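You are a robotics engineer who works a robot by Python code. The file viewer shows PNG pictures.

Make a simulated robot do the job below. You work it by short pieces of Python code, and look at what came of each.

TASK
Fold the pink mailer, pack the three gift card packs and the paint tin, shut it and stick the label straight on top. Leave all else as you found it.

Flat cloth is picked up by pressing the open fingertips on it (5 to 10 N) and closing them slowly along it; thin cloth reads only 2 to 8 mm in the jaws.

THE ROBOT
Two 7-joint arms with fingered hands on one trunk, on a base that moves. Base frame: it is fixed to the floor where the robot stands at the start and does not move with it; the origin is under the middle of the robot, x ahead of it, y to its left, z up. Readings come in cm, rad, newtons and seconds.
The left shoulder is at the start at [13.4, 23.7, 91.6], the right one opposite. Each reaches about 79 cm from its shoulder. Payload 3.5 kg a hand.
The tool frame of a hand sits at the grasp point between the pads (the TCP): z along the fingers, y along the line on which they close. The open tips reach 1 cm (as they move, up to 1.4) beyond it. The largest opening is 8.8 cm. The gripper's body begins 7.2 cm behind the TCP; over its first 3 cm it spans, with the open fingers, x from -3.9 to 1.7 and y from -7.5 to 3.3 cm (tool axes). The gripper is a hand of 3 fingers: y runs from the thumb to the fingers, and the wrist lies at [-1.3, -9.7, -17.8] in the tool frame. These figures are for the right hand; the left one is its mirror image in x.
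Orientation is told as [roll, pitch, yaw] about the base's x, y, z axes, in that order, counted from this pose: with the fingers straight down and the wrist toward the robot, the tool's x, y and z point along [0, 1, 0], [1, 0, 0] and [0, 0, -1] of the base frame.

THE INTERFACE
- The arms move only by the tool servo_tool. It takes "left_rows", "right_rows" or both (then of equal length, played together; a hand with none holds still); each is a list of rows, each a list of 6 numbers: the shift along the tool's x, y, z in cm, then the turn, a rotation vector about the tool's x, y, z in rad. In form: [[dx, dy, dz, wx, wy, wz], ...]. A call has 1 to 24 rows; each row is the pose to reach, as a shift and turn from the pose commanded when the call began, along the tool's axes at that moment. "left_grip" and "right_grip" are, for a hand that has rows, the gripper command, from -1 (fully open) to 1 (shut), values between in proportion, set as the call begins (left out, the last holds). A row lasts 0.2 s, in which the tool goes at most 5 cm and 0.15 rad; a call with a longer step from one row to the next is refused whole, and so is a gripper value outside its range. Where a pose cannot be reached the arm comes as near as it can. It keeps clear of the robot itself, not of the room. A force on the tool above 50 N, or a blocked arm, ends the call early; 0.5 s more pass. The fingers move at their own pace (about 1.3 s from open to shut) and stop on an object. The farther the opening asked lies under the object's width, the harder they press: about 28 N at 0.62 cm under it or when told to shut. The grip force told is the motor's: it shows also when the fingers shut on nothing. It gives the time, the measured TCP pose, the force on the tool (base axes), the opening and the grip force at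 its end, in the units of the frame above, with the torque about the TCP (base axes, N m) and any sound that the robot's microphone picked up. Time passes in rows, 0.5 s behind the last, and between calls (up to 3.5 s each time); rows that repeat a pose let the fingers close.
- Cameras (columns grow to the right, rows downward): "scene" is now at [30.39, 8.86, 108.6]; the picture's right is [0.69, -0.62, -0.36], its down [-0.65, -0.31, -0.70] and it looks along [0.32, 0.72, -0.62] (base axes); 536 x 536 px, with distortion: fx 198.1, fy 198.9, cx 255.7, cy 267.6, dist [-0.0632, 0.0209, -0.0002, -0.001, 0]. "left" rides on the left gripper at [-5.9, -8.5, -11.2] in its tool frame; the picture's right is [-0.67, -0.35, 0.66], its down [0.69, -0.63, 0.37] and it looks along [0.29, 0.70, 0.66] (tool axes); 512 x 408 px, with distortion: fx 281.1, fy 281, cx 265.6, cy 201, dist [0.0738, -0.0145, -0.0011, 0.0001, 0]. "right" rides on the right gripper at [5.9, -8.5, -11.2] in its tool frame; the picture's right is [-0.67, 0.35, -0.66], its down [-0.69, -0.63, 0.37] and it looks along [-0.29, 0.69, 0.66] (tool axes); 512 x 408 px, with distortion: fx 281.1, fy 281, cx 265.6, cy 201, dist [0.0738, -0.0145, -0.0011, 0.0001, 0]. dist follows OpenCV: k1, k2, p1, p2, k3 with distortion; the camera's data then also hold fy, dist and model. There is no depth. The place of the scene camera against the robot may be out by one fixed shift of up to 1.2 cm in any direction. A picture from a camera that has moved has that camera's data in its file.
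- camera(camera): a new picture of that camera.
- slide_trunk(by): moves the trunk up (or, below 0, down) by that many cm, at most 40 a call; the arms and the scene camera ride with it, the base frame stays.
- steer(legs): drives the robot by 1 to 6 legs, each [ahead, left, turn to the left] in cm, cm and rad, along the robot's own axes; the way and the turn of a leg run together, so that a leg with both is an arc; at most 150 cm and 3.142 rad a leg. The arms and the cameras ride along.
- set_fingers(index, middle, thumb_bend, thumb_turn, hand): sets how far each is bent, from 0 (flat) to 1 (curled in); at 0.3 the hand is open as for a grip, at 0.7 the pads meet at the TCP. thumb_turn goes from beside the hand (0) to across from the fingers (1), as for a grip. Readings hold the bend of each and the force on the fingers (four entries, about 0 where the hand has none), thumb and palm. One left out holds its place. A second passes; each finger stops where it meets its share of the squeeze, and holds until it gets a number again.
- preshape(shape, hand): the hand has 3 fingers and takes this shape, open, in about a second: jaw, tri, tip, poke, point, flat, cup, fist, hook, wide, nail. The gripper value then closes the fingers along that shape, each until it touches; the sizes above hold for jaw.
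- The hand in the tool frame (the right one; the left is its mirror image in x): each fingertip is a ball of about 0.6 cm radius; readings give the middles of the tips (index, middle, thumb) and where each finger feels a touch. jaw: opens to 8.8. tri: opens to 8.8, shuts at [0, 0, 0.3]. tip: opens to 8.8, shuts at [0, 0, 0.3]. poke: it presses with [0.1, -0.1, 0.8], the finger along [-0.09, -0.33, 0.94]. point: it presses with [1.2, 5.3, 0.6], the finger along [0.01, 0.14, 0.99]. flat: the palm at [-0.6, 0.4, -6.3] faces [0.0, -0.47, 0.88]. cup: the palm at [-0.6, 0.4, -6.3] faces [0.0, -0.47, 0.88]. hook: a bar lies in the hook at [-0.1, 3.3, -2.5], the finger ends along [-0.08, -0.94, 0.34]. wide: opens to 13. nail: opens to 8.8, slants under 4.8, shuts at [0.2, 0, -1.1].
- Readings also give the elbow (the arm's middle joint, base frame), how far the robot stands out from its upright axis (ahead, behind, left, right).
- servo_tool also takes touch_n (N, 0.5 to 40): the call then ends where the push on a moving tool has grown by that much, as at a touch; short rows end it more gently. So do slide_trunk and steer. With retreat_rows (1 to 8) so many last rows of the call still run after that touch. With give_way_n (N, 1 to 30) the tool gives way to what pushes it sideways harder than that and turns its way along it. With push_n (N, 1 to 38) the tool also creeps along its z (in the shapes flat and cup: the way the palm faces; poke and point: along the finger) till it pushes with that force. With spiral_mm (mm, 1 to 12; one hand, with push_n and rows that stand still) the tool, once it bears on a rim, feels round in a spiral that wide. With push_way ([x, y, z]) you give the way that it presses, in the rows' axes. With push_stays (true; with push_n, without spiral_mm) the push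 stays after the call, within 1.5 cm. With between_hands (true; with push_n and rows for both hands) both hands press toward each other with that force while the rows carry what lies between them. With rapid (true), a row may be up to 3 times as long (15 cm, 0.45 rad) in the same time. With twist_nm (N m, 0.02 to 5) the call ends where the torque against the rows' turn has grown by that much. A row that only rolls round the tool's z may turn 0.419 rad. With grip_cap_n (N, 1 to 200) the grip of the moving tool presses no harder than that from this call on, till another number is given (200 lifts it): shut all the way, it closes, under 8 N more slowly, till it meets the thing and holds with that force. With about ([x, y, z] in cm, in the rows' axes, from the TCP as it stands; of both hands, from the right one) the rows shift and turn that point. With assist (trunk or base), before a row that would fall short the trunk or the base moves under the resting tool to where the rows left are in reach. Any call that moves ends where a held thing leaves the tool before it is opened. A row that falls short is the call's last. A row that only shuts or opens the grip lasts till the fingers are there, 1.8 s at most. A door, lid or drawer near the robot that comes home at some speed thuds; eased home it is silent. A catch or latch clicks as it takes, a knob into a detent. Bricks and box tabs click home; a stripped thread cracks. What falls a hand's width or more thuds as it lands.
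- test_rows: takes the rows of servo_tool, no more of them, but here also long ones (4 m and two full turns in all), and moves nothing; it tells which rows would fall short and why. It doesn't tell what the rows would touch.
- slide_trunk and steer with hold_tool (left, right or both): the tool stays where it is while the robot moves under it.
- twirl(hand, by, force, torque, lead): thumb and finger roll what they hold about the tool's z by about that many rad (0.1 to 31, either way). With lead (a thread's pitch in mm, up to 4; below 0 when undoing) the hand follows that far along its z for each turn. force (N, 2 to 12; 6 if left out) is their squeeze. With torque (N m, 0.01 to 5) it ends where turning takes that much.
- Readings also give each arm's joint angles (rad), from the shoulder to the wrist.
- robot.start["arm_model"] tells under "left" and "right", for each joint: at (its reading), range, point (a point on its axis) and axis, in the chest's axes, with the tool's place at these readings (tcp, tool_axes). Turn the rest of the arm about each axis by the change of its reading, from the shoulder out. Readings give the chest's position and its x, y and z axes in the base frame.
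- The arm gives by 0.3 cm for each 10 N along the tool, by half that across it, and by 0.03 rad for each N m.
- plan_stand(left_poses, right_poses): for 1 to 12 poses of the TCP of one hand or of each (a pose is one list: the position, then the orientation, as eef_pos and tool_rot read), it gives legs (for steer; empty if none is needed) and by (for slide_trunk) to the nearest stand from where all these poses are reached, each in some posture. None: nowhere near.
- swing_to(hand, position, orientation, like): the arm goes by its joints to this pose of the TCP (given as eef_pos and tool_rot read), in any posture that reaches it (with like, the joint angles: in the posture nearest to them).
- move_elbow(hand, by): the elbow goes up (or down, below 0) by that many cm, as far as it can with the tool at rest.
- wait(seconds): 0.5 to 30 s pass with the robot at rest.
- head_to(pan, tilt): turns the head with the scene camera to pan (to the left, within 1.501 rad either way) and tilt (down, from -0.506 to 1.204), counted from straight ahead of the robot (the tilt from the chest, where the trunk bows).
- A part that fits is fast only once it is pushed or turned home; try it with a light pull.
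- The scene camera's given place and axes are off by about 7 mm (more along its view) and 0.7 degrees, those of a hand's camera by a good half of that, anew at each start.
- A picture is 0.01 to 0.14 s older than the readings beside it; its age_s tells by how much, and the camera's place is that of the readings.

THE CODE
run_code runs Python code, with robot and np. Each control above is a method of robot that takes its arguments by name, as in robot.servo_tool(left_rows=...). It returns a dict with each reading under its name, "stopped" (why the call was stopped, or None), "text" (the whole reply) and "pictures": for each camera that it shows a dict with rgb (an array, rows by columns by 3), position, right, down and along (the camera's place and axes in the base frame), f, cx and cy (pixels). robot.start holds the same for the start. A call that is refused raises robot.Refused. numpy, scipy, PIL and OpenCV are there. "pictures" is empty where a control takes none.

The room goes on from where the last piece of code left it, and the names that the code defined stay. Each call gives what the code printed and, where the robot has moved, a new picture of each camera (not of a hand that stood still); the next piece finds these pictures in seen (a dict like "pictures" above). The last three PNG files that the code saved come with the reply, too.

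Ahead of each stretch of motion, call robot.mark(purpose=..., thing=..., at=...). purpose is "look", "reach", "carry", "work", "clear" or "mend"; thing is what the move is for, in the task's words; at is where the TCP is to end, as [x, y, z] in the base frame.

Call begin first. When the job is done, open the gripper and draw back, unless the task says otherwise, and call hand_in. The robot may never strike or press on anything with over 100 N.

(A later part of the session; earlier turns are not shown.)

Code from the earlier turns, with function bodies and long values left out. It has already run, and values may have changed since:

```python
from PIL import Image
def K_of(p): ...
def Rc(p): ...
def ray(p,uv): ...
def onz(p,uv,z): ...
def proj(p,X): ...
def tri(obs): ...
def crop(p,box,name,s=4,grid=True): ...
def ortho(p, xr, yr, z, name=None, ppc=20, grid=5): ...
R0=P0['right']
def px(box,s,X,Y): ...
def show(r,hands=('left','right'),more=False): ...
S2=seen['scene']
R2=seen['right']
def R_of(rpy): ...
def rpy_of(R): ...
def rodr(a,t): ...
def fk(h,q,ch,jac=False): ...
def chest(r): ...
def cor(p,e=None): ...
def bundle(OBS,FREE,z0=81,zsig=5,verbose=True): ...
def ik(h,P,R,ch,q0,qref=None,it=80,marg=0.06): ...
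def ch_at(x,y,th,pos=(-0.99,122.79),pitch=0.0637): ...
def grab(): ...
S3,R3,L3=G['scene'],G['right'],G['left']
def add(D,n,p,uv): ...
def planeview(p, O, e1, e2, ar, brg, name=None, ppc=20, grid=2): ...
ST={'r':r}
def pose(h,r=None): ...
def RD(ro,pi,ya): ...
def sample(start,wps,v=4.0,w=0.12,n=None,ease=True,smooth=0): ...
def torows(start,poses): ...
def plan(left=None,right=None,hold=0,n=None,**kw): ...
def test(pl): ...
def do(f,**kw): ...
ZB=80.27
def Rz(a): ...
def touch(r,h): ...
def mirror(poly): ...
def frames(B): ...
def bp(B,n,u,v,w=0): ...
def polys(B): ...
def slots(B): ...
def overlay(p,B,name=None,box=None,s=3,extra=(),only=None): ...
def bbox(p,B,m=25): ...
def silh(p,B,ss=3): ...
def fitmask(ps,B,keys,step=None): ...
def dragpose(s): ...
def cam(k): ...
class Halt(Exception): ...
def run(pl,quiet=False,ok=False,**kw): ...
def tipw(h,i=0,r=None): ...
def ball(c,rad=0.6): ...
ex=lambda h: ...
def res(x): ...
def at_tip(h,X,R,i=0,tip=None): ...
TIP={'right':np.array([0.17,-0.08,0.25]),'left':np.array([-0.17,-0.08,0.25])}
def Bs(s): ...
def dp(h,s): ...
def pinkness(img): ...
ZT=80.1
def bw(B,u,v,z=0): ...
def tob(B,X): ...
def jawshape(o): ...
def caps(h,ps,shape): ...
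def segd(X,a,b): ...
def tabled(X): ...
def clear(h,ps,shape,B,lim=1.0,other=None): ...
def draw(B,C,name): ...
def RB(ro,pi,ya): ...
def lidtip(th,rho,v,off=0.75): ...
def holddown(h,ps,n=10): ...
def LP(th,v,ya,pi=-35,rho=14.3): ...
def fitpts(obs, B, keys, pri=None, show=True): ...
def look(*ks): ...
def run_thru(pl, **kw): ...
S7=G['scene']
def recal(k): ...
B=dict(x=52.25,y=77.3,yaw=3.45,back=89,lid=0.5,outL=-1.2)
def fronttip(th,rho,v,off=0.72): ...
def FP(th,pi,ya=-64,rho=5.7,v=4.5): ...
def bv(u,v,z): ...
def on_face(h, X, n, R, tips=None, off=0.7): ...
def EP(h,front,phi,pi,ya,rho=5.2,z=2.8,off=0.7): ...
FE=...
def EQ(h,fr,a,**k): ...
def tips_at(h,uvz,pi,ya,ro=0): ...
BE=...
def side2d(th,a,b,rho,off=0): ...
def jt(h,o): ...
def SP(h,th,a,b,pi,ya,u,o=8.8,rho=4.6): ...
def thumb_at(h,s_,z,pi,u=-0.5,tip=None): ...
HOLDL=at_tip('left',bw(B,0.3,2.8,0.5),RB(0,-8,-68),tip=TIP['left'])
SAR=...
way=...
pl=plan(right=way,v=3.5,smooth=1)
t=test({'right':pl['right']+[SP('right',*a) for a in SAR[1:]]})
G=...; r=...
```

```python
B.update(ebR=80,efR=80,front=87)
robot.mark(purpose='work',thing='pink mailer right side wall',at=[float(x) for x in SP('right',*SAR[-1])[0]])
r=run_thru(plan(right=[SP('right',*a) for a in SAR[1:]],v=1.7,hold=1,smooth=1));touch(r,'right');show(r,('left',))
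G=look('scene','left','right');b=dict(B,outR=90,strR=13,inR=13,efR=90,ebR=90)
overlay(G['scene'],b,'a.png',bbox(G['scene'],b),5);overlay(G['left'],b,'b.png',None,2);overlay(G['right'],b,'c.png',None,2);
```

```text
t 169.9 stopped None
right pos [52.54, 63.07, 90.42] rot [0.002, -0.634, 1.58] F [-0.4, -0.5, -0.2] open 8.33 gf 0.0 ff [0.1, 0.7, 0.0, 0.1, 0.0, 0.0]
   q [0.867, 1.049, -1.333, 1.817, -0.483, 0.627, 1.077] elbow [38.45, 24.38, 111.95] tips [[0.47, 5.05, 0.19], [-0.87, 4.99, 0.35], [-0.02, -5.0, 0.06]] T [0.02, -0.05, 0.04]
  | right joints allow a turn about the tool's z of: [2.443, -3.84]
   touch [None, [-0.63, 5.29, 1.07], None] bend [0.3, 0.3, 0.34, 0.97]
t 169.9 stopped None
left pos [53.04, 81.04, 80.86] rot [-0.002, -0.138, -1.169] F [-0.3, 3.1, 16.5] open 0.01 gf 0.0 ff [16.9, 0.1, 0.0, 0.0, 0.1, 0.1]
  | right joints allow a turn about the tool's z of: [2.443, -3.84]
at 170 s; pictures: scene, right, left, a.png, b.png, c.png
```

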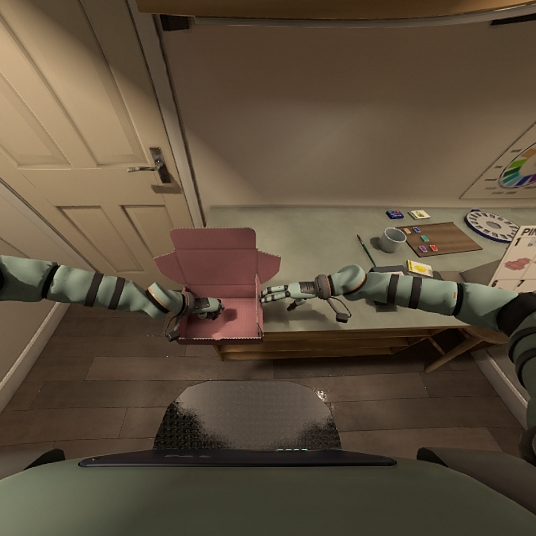

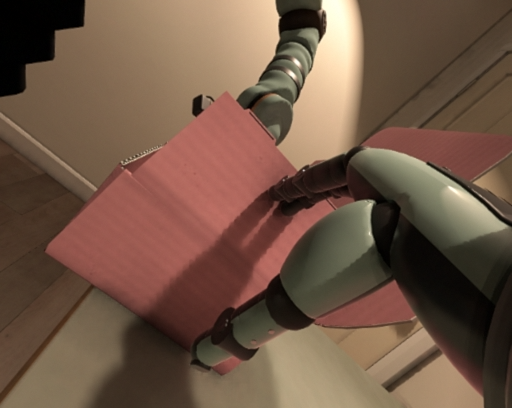

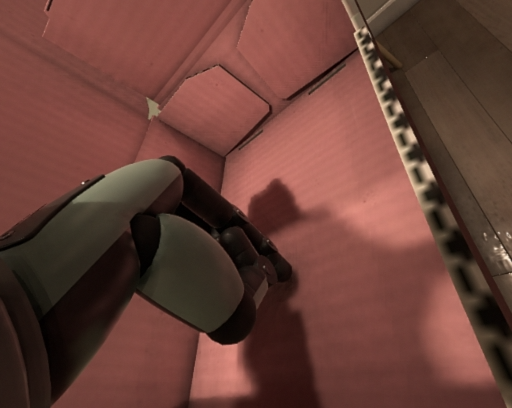

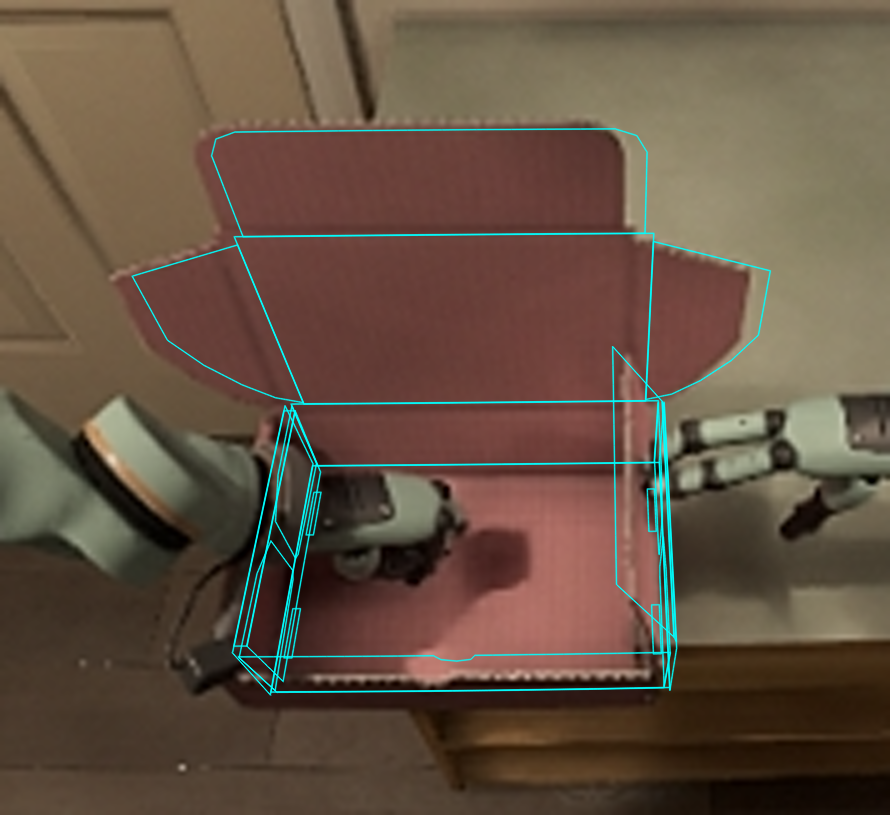

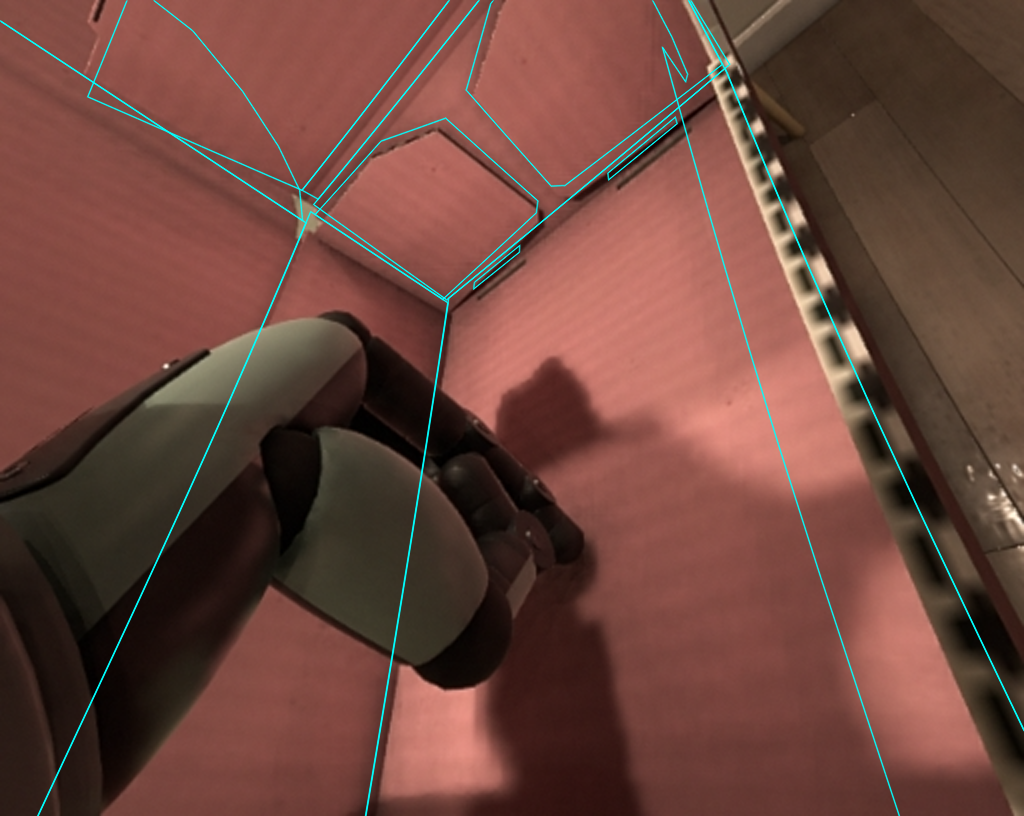

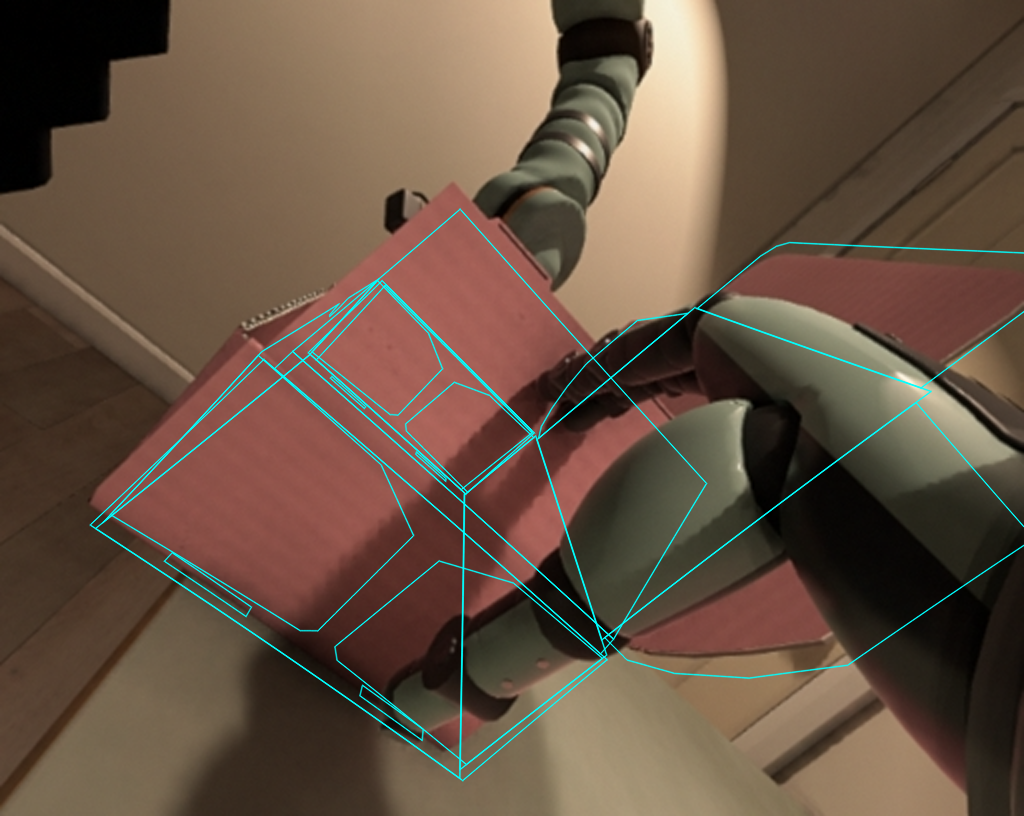

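```python
bx=bbox(G['scene'],b);S=G['scene'];L=G['left'];Rr=G['right']
o=[(S,px(bx,5,*a),n,m) for a,n,m in [((751,270),'dustR',(26.9,-17.05)),((111,277),'dustL',(26.9,17.05)),((627,356),'inR',(7,-26.9)),((632,604),'inR',(-7.1,-26.9))]]
o+=[(L,px((0,0),2,*a),n,m) for a,n,m in [((478,299),'base',(5.6,-11.2)),((525,261),'base',(2.5,-11.2)),((618,189),'base',(-2.5,-11.2)),((691,131),'base',(-5.6,-11.2)),((87,72),'inR',(7,-26.9))]]
o+=[(Rr,px((0,0),2,*a),n,m) for a,n,m in [((91,502),'outR',(-7.82,-11.85,-0.17)),((447,752),'outR',(7.78,-11.85,-0.17)),((453,183),'inR',(-7.1,-26.9,-0.17)),((244,341),'outR',(-7.82,-19.15,-0.17))]]
b=fitpts(o,b,['x','y','yaw','outR','strR','inR','back'],pri={'strR':5,'inR':5,'back':2,'x':2,'y':2})
B.update(x=b['x'],y=b['y'],yaw=b['yaw'],efR=90,ebR=90)
overlay(G['right'],b,'c.png',None,2,only=['base','outR','strR','inR','front']);overlay(G['left'],b,'b.png',None,2);
print(tob(B,tipw('left')),tob(B,tipw('right',1)),ST['r']['left_fingertips'])
```

```text
{'x': 52.23, 'y': 79.15, 'yaw': 1.21, 'back': 86.15, 'lid': 0.5, 'outL': 90, 'front': 87, 'efL': 90, 'ebL': 90, 'strL': 90, 'inL': 90, 'efR': 90, 'ebR': 90, 'outR': 82.85, 'strR': 13.36, 'inR': 13.28} 
 resid [-0.7  0.1 -0.2  0.1 -1.1 -1.5 -0.6 -3.5  0.4 -1.2  0.6 -1.1  0.8 -2.   0.6 -2.1  1.4 -1.2  0.7 -0.7  2.1 -0.6  0.7  1.5  0.9  2.4]
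[0.091 2.828 0.863] [  0.89  -11.865  12.823] [[-0.35, -1.12, -0.43], [0.84, -0.26, -4.07], [-0.45, -0.25, -3.45]]
at 170 s; pictures: c.png, b.png
```

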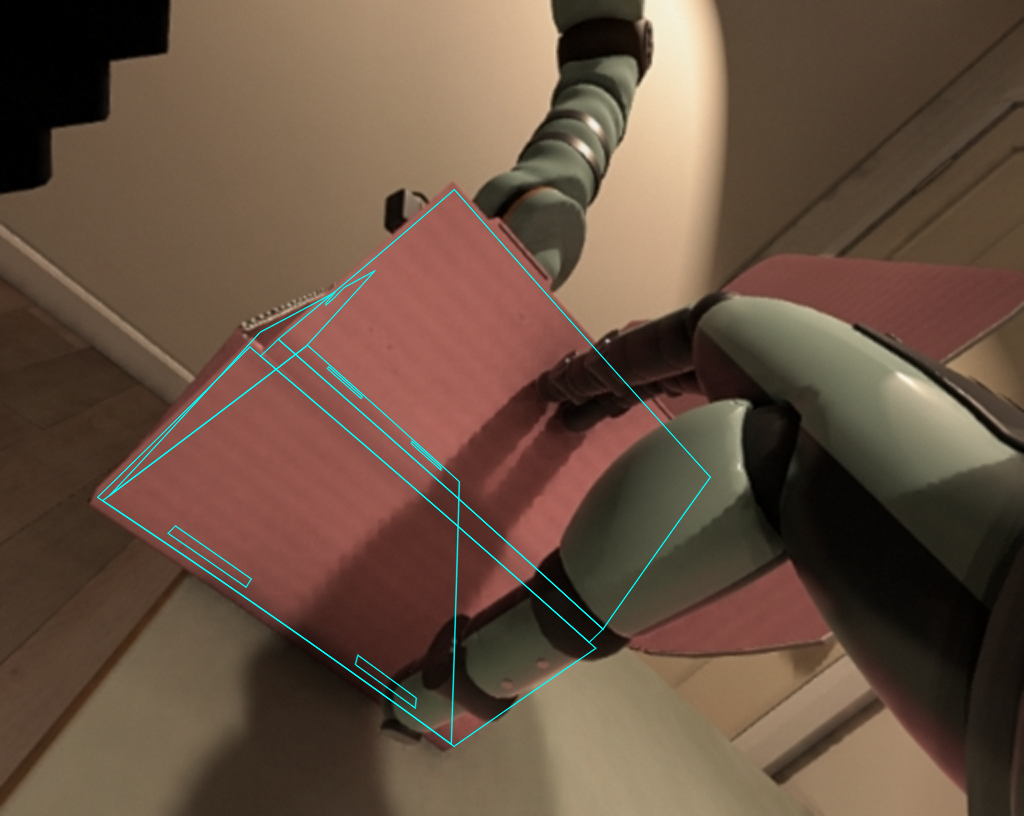

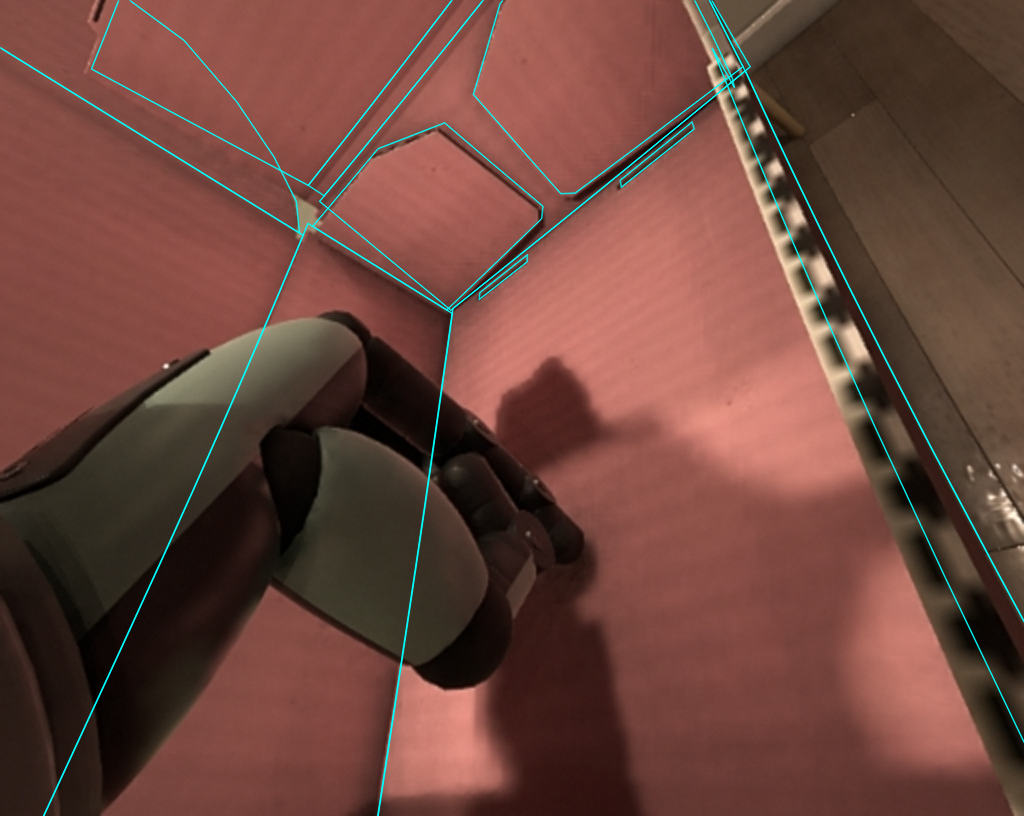

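```python
SB=[(90,14,14,-36,90,-0.1,5.3),(91,20,19,-34,90,-0.1,5.3),(91,27,25,-32,90,-0.1,5.3),(91,34,31,-30,90,-0.1,5.3),(91,42,38,-27,90,-0.1,5.3)]
robot.mark(purpose='work',thing='pink mailer right inner wall',at=[float(x) for x in bw(B,0,-11.4,3.2)])
r=run_thru(plan(right=[SP('right',*a) for a in SB],v=1.1,hold=1),right_grip=-0.2);touch(r,'right');show(r,('left',),True)
for i in range(3): print(tob(B,tipw('right',i)))
G=look('scene','left','right');b=dict(B,outR=91,strR=42,inR=38)
overlay(G['scene'],b,'a.png',bbox(G['scene'],b),5);overlay(G['left'],b,'b.png',None,2);overlay(G['right'],b,'c.png',None,2,only=['base','outR','strR','inR','front']);
```

```text
t 172.2 stopped None
right pos [52.22, 69.57, 88.2] rot [0.002, -0.47, 1.594] F [-0.1, -2.1, 1.7] open 5.38 gf 0.0 ff [0.0, 1.8, 0.0, 0.1, 0.9, 0.0]
   q [1.126, 0.881, -1.599, 1.826, -0.515, 0.321, 1.368] elbow [44.11, 29.96, 113.83] tips [[0.51, 3.32, 0.37], [-0.96, 3.3, 0.41], [0.02, -3.37, 0.17]] T [0.02, 0.02, 0.0]
  | right joints allow a turn about the tool's z of: [2.618, -4.189]
   touch [None, [-0.89, 3.28, 0.96], [-0.06, -2.86, 0.55]] bend [0.45, 0.45, 0.46, 0.99]
t 172.2 stopped None
left pos [53.05, 81.02, 80.87] rot [-0.002, -0.138, -1.169] F [-1.0, 2.2, 17.9] open 0.01 gf 0.1 ff [17.7, 0.0, 0.0, 0.0, 0.1, 0.1]
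   q [1.175, 0.993, -1.852, 1.932, 0.206, -0.239, 1.122] elbow [43.34, 113.45, 116.08] tips [[-0.35, -1.12, -0.43], [0.84, -0.26, -4.07], [-0.45, -0.25, -3.45]] T [0.14, 0.24, 0.0]
  | right joints allow a turn about the tool's z of: [2.618, -4.189]
[-0.73  -6.452  9.105]
[ 0.74  -6.447  9.057]
[ -0.227 -12.505   6.252]
at 172 s; pictures: scene, right, a.png, b.png, c.png
```

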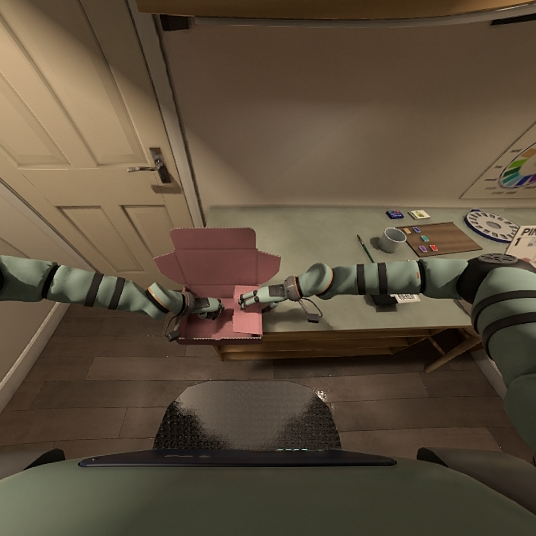

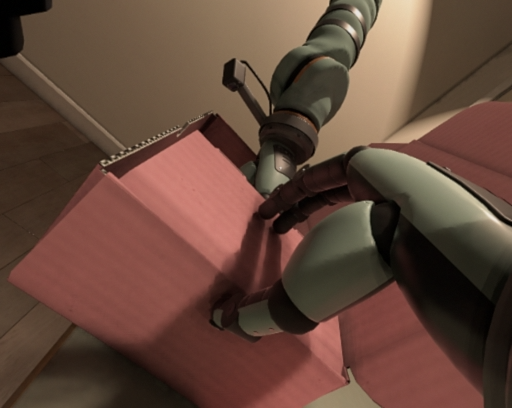

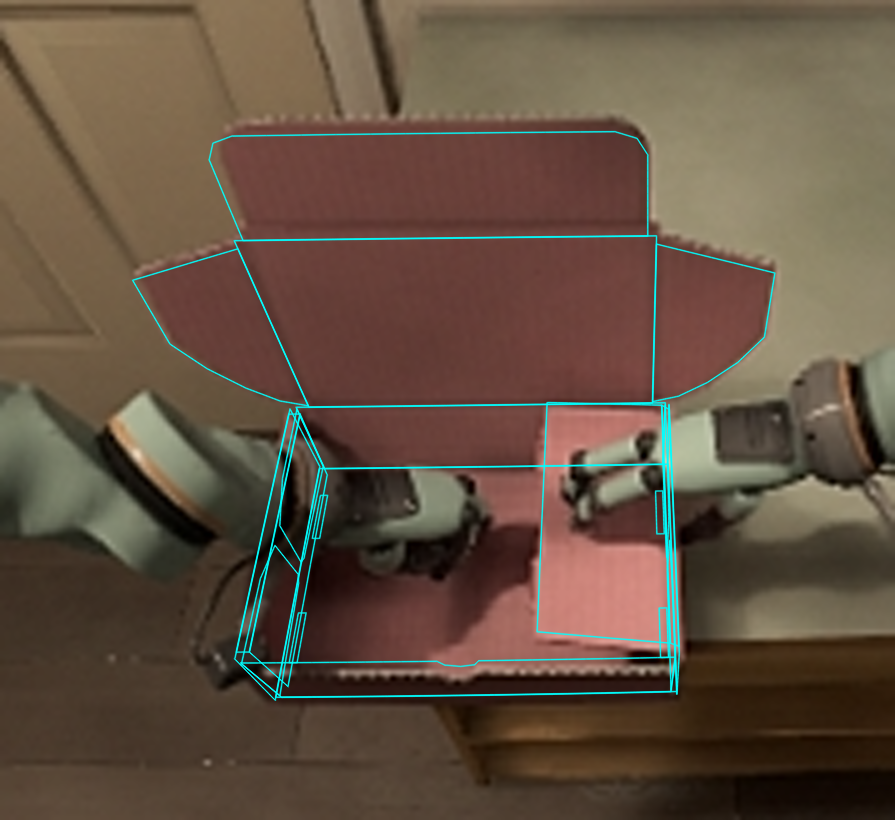

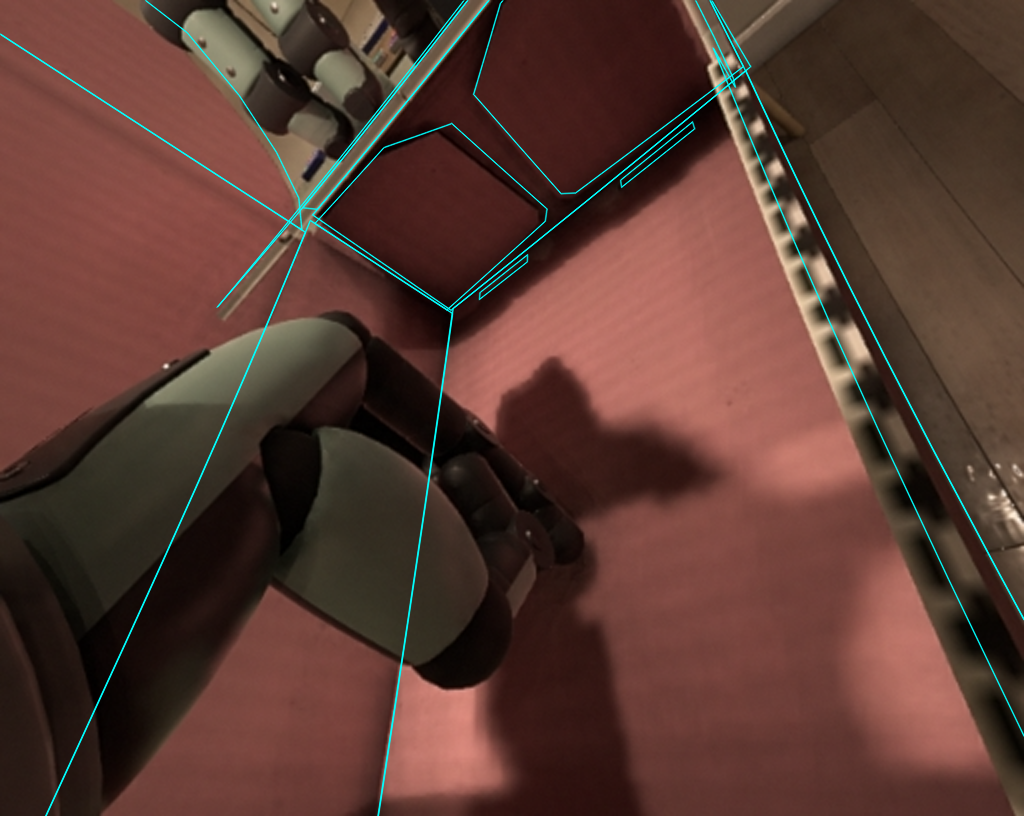

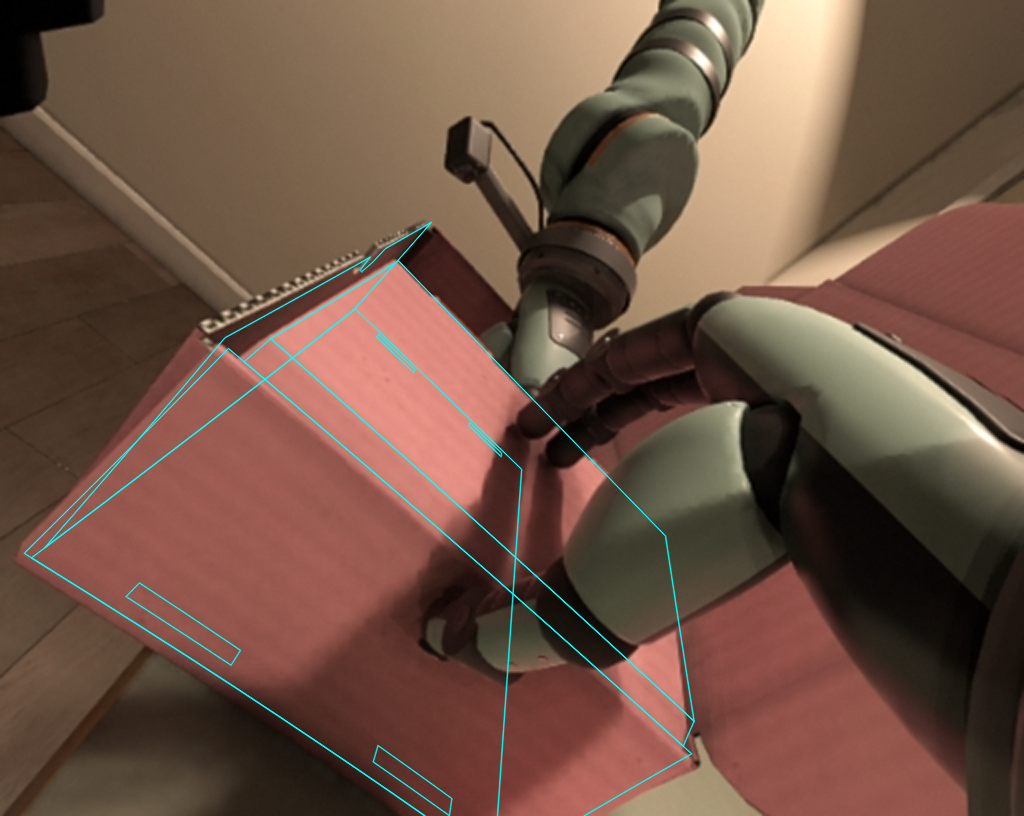

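```python
def extra(r): return [l for l in r['text'].split('\n') if not l.startswith(('left_','right_','t:','trunk travel','robot x','stands out','chest','head pan','left joints','right joints'))]
_rs=robot.servo_tool
LOG=[]
def run_thru(pl,**kw):
    import re
    for k in range(6):
        r=run(pl,ok=True,quiet=True,**kw)
        if extra(r): print('  >',extra(r))
        if not r['stopped']: break
        n=len(next(iter(pl.values())));m=re.search(r'row (\d+)',r['stopped'])
        if 'held thing left' not in r['stopped'] or n>24 or not m:
            show(r,more=True);raise Halt(r['stopped'])
        i=int(m.group(1));pl={h:v[i-1:] for h,v in pl.items()}
    show(r,tuple(pl),True);return r
wp=[thumb_at('right',-0.72,5.3,-19,u=-0.1),thumb_at('right',-0.76,4.5,-12,u=-0.1),thumb_at('right',-0.8,3.8,-6,u=-0.1)]
r=run_thru(plan(right=wp,v=0.7,w=0.07,hold=1));touch(r,'right')
for i in range(3): print(tob(B,tipw('right',i)))
pl=plan(right=[(bw(B,-0.1,-11.9,2.9),RB(0,-2,90))],n=6,hold=7)
r=run_thru(pl,right_grip=1,grip_cap_n=23);touch(r,'right');show(r,('left',))
for i in range(3): print(tob(B,tipw('right',i)))
G=look('scene','left','right');B2=dict(B,outR=90,strR=90,inR=90)
im=overlay(G['left'],B2,None,(200,20,380,190),6,only=['base'])
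Image.fromarray(np.clip(im.astype('f4')*1.6,0,255).astype('u1')).save('c.png')
```

```text
t 174.3 stopped None
right pos [52.13, 69.87, 84.76] rot [-0.002, -0.104, 1.588] F [0.0, -1.0, 3.2] open 5.4 gf 5.0 ff [1.4, 1.0, 0.0, 0.0, 3.3, 0.0]
   q [1.593, 0.639, -2.1, 1.808, -0.386, 0.035, 1.723] elbow [50.3, 39.18, 122.73] tips [[0.46, 3.1, 0.29], [-1.03, 3.23, 0.33], [-0.05, -3.26, 0.32]] T [0.0, 0.02, 0.03]
  | right joints allow a turn about the tool's z of: [1.92, -3.665]
   touch [[0.48, 2.78, 0.72], [-1.03, 2.93, 0.9], [-0.04, -2.79, 0.47]] bend [0.47, 0.46, 0.44, 1.0]
[-0.743 -6.161  4.522]
[ 0.747 -6.033  4.499]
[ -0.258 -12.485   3.833]
  > ['stopped in row 6 (right hand): the held thing left the tool; the commanded pose is now the measured one']
t 178.1 stopped None
right pos [52.38, 67.24, 83.27] rot [-0.002, -0.042, 1.586] F [1.9, 3.0, -0.7] open 1.95 gf 22.9 ff [10.7, 4.5, 0.0, 0.0, 13.5, 0.0]
   q [1.611, 0.644, -2.168, 1.808, -0.38, 0.035, 1.71] elbow [50.14, 39.16, 123.24] tips [[0.63, 1.28, 0.16], [-0.91, 1.24, 0.21], [0.06, -0.98, -0.07]] T [-0.02, 0.01, -0.07]
  | right joints allow a turn about the tool's z of: [1.92, -3.491]
   touch [[0.58, 0.98, 0.17], [-0.99, 1.01, 0.23], [0.03, -0.72, 0.02]] bend [0.65, 0.64, 0.62, 1.0]
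t 178.1 stopped None
left pos [53.15, 80.85, 80.99] rot [-0.007, -0.14, -1.17] F [-3.3, -2.4, 15.3] open 0.01 gf 0.1 ff [15.6, 0.0, 0.1, 0.0, 0.0, 0.0]
  | right joints allow a turn about the tool's z of: [1.92, -3.491]
[ -0.724 -10.621   2.893]
[  0.816 -10.668   2.844]
[ -0.167 -12.892   3.029]
at 178 s; pictures: scene, right, c.png
```

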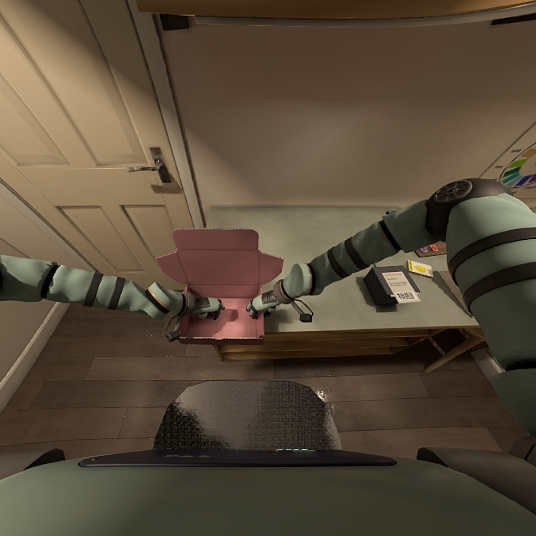

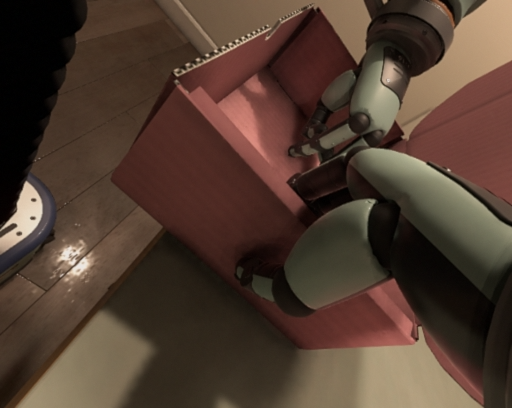

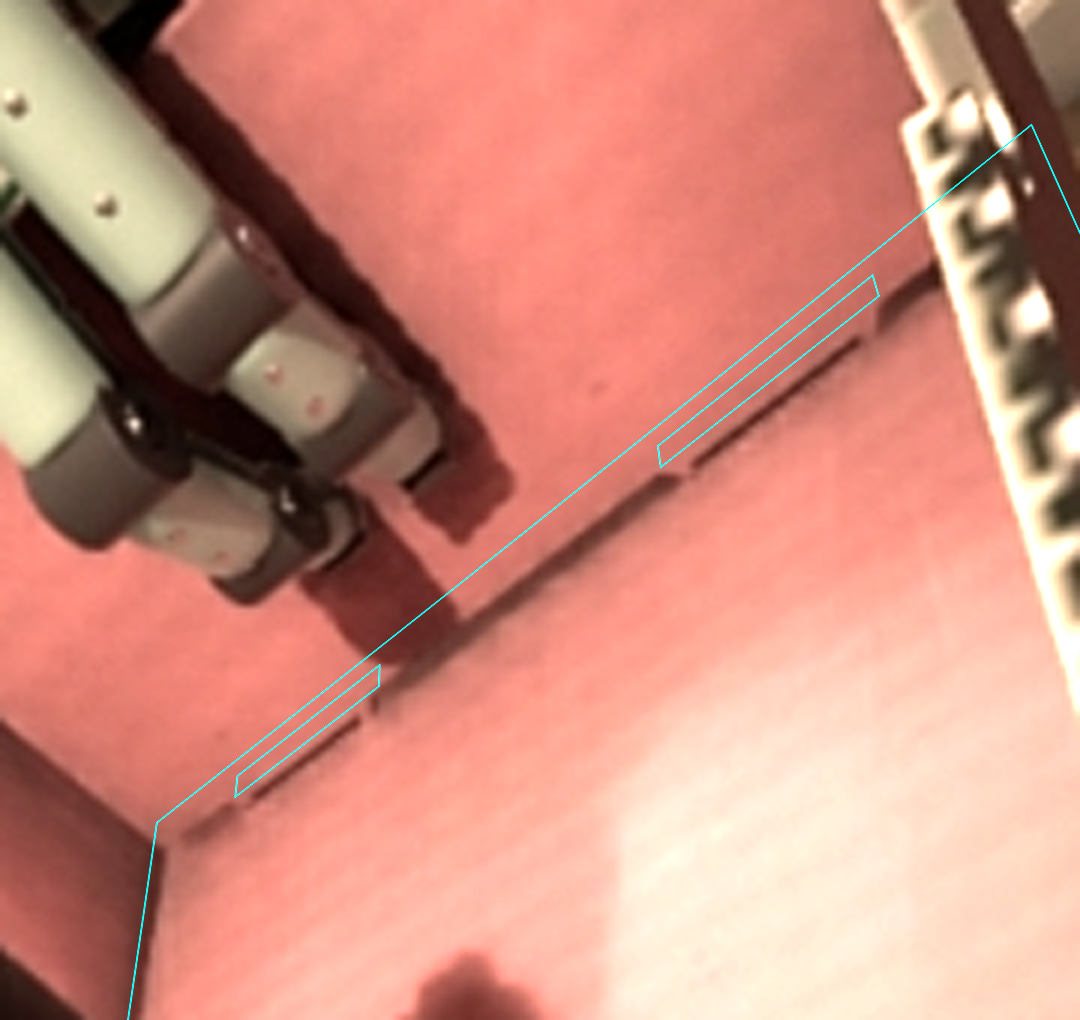

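```python
P,R=pose('right')
r=run_thru({'right':[(P+bv(0,-d,0.15*d),R) for d in (0.15,0.3,0.45,0.45,0.45,0.45)]},right_grip=1,grip_cap_n=30);touch(r,'right');show(r,('left',))
for i in range(3): print(tob(B,tipw('right',i)))
G=look('scene','left','right')
im=overlay(G['left'],B2,None,(200,20,380,190),6,only=['base'])
Image.fromarray(np.clip(im.astype('f4')*1.6,0,255).astype('u1')).save('c.png')
```

```text
t 180.1 stopped None
right pos [52.41, 67.0, 83.35] rot [0.0, -0.042, 1.589] F [0.0, 5.7, -0.1] open 0.78 gf 27.6 ff [18.8, 9.3, 0.1, 0.0, 21.6, 0.1]
   q [1.606, 0.66, -2.164, 1.812, -0.386, 0.044, 1.7] elbow [50.19, 38.61, 123.29] tips [[0.6, 0.9, 0.25], [-0.78, 1.06, 0.27], [0.09, -0.61, -0.06]] T [0.05, -0.02, 0.01]
  | right joints allow a turn about the tool's z of: [1.92, -3.491]
   touch [[0.49, 0.64, 0.34], [-0.9, 0.58, 0.29], [0.09, -0.34, 0.13]] bend [0.68, 0.67, 0.66, 1.0]
t 180.1 stopped None
left pos [53.0, 81.02, 80.84] rot [-0.007, -0.142, -1.17] F [-1.7, -2.3, 16.3] open 0.01 gf 0.1 ff [15.7, 0.0, 0.0, 0.1, 0.0, 0.0]
  | right joints allow a turn about the tool's z of: [1.92, -3.491]
[ -0.674 -11.24    2.868]
[  0.707 -11.083   2.855]
[ -0.168 -12.763   3.114]
at 180 s; pictures: scene, right, c.png
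```

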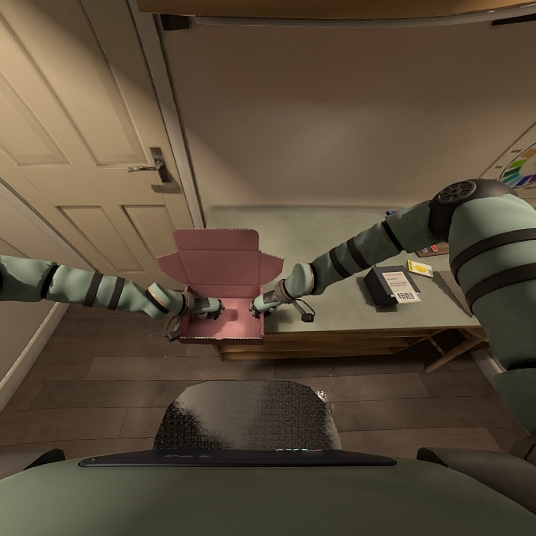

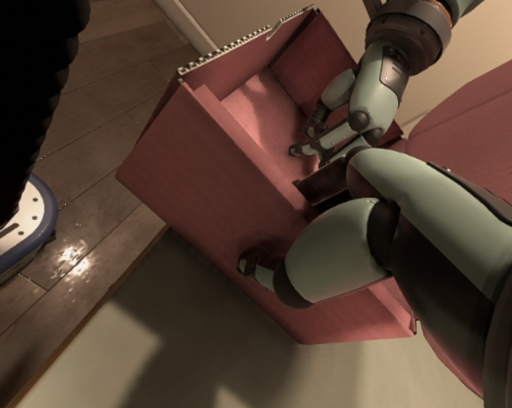

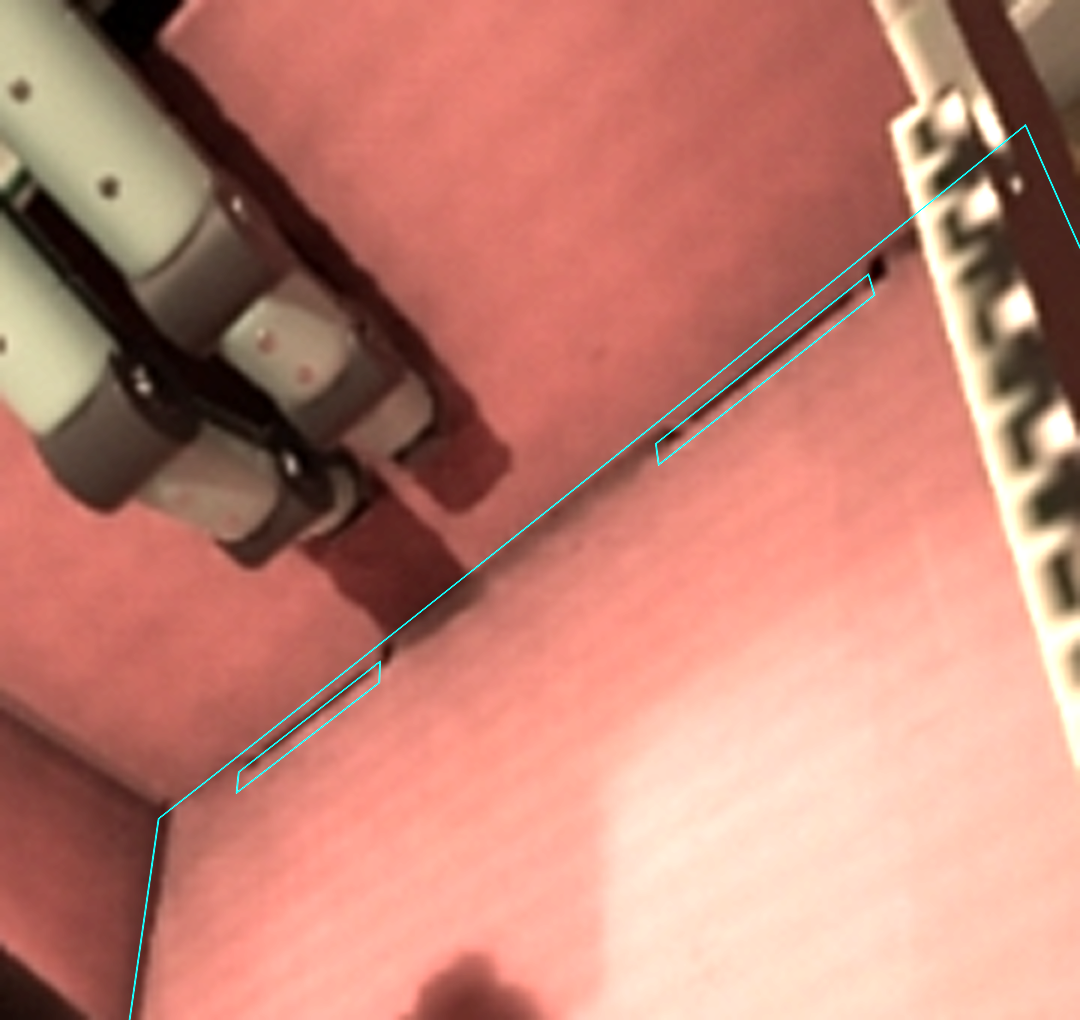

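```python
print([k for k in r if 'sound' in k or 'hear' in k])
B.update(outR=90,strR=90,inR=90,y=78.8,x=52.3,back=88,front=88)
PL,RL_=pose('left');P,R=pose('right')
robot.mark(purpose='clear',thing='pink mailer',at=[float(x) for x in PL+bv(-3,4,13)])
r=run(plan(left=[(PL+bv(0,-0.3,3),RL_),(PL+bv(-0.5,0.5,9),RL_),(PL+bv(-3,4,13),RB(0,-8,-55))],right=[(P+bv(0,0.2,0),R)],v=3.5),quiet=True,grip_cap_n=16)
P,R=pose('right')
Ct=np.array([62,56.,ZB]);Cs=np.array([B['x'],B['y'],ZB]);Q=Rz(-B['yaw']+0.5)
robot.mark(purpose='carry',thing='pink mailer',at=[float(x) for x in Ct+Q@(P-Cs)])
r=run_thru(plan(right=[(Ct+Q@(P-Cs),Q@R)],v=1.8))
P,R=pose('right')
robot.mark(purpose='clear',thing='pink mailer',at=[float(x) for x in P+[-6,-3,14]])
r=run({'right':[(P,R)]*2},right_grip=0.1,quiet=True)
B.update(x=62,y=56,yaw=0.5)
G=look('scene','left','right')
overlay(G['scene'],B,'a.png',bbox(G['scene'],B),5);overlay(G['right'],B,'b.png',None,2);show(r)
```

```text
[]
t 186.0 stopped None
right pos [61.9, 44.17, 83.29] rot [0.003, -0.044, 1.582] F [0.2, 1.8, 2.0] open 0.77 gf 16.0 ff [8.9, 4.7, 0.0, 0.0, 13.2, 0.1]
   q [1.34, 1.061, -1.953, 1.353, -0.553, 0.85, 1.037] elbow [43.5, 26.85, 120.81] tips [[0.47, 0.8, 0.35], [-0.95, 0.91, 0.31], [0.02, -0.8, 0.1]] T [0.02, 0.0, 0.01]
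  | right joints allow a turn about the tool's z of: [2.618, -4.189]
t 188.2 stopped None
left pos [49.88, 84.83, 93.32] rot [0.009, -0.136, -0.94] F [-0.3, -0.4, -0.3] open 0.01 gf 0.1 ff [0.0, 0.0, 0.0, 0.0, 0.0, 0.0]
right pos [61.94, 44.21, 83.32] rot [0.003, -0.041, 1.583] F [-1.3, 0.3, 0.3] open 3.82 gf 0.1 ff [0.1, 0.0, 0.0, 0.0, 0.0, 0.0]
  | right joints allow a turn about the tool's z of: [2.618, -4.189]
at 188 s; pictures: scene, right, left, a.png, b.png
```

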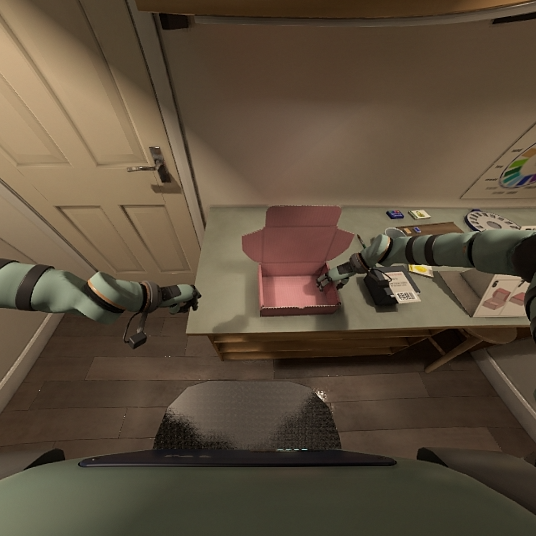

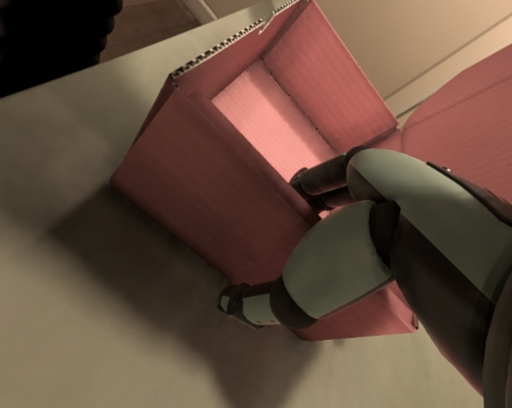

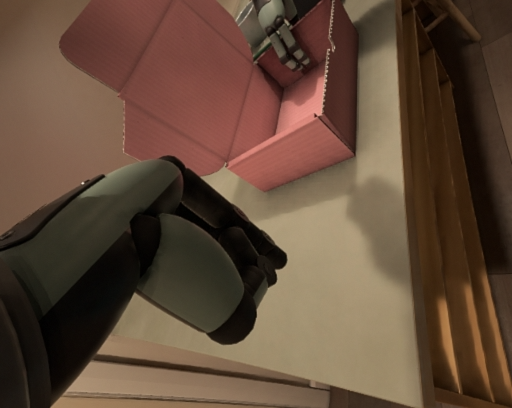

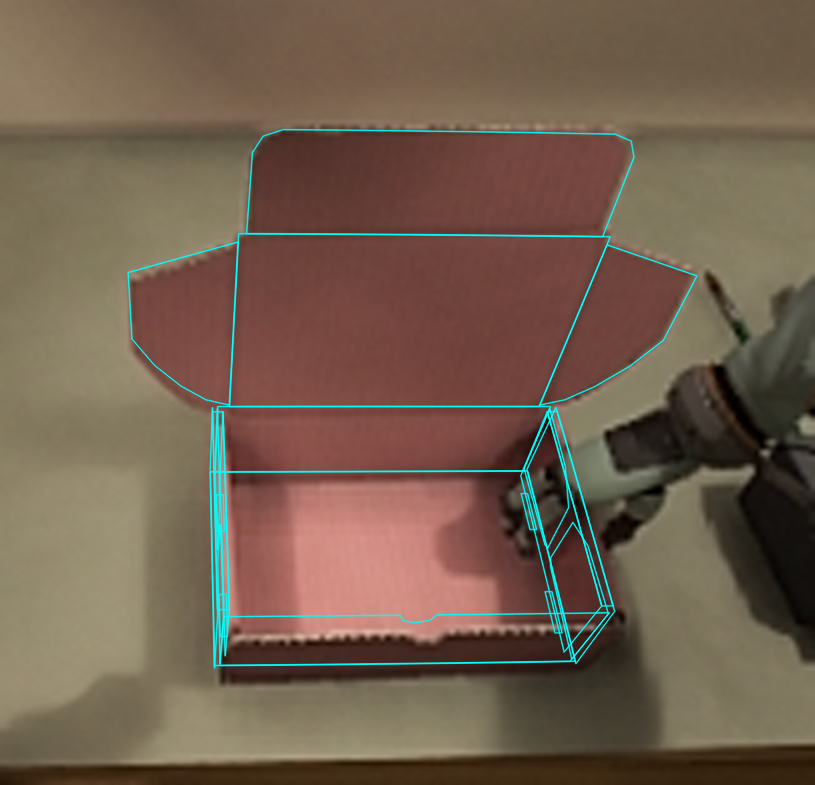

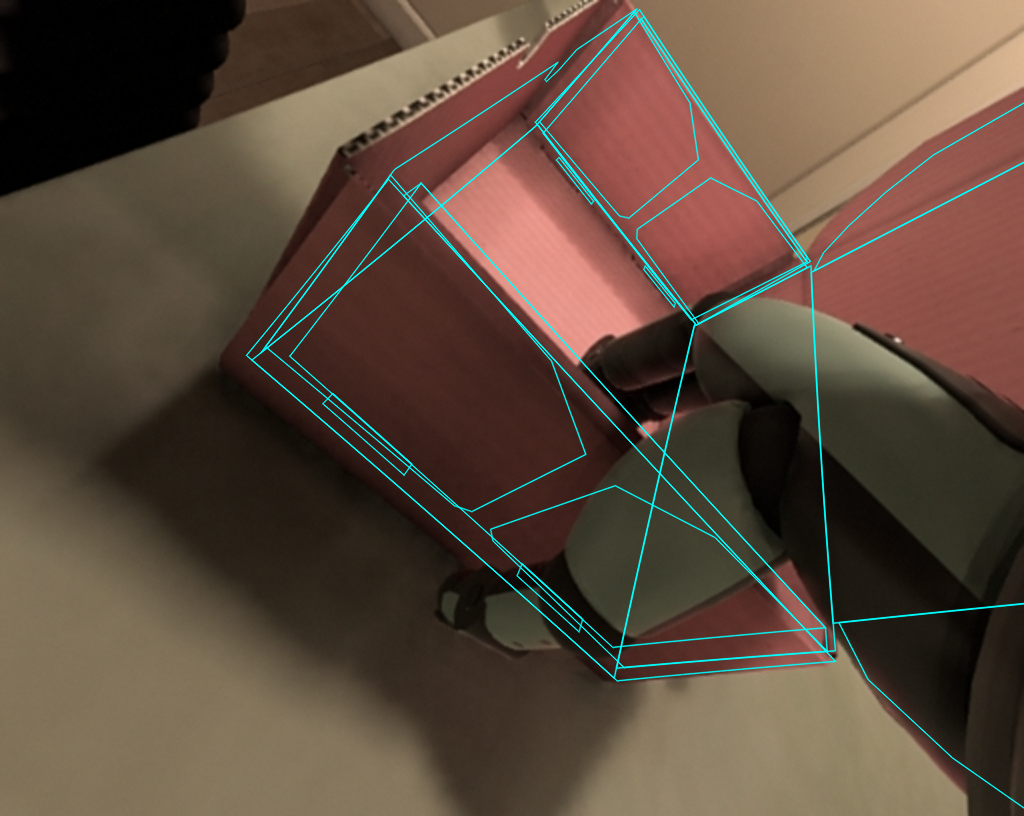

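```python
B.update(x=61.6,y=55.8,yaw=1.3,front=85,back=87)
S8=G['scene']
ims=[ortho(cor(p),(94,112),(-22,8),81.8,None,ppc=18,grid=2) for p in (R0,R2,S2,S7,S3,R3)]
Image.fromarray(np.vstack([np.hstack(ims[:2]),np.hstack(ims[2:4]),np.hstack(ims[4:])])).save('a.png')
crop(R0,(285,80,365,160),'b.png',s=12);crop(R3,(345,305,405,365),'c.png',s=14)
```

```text
at 188 s; pictures: a.png, b.png, c.png
```

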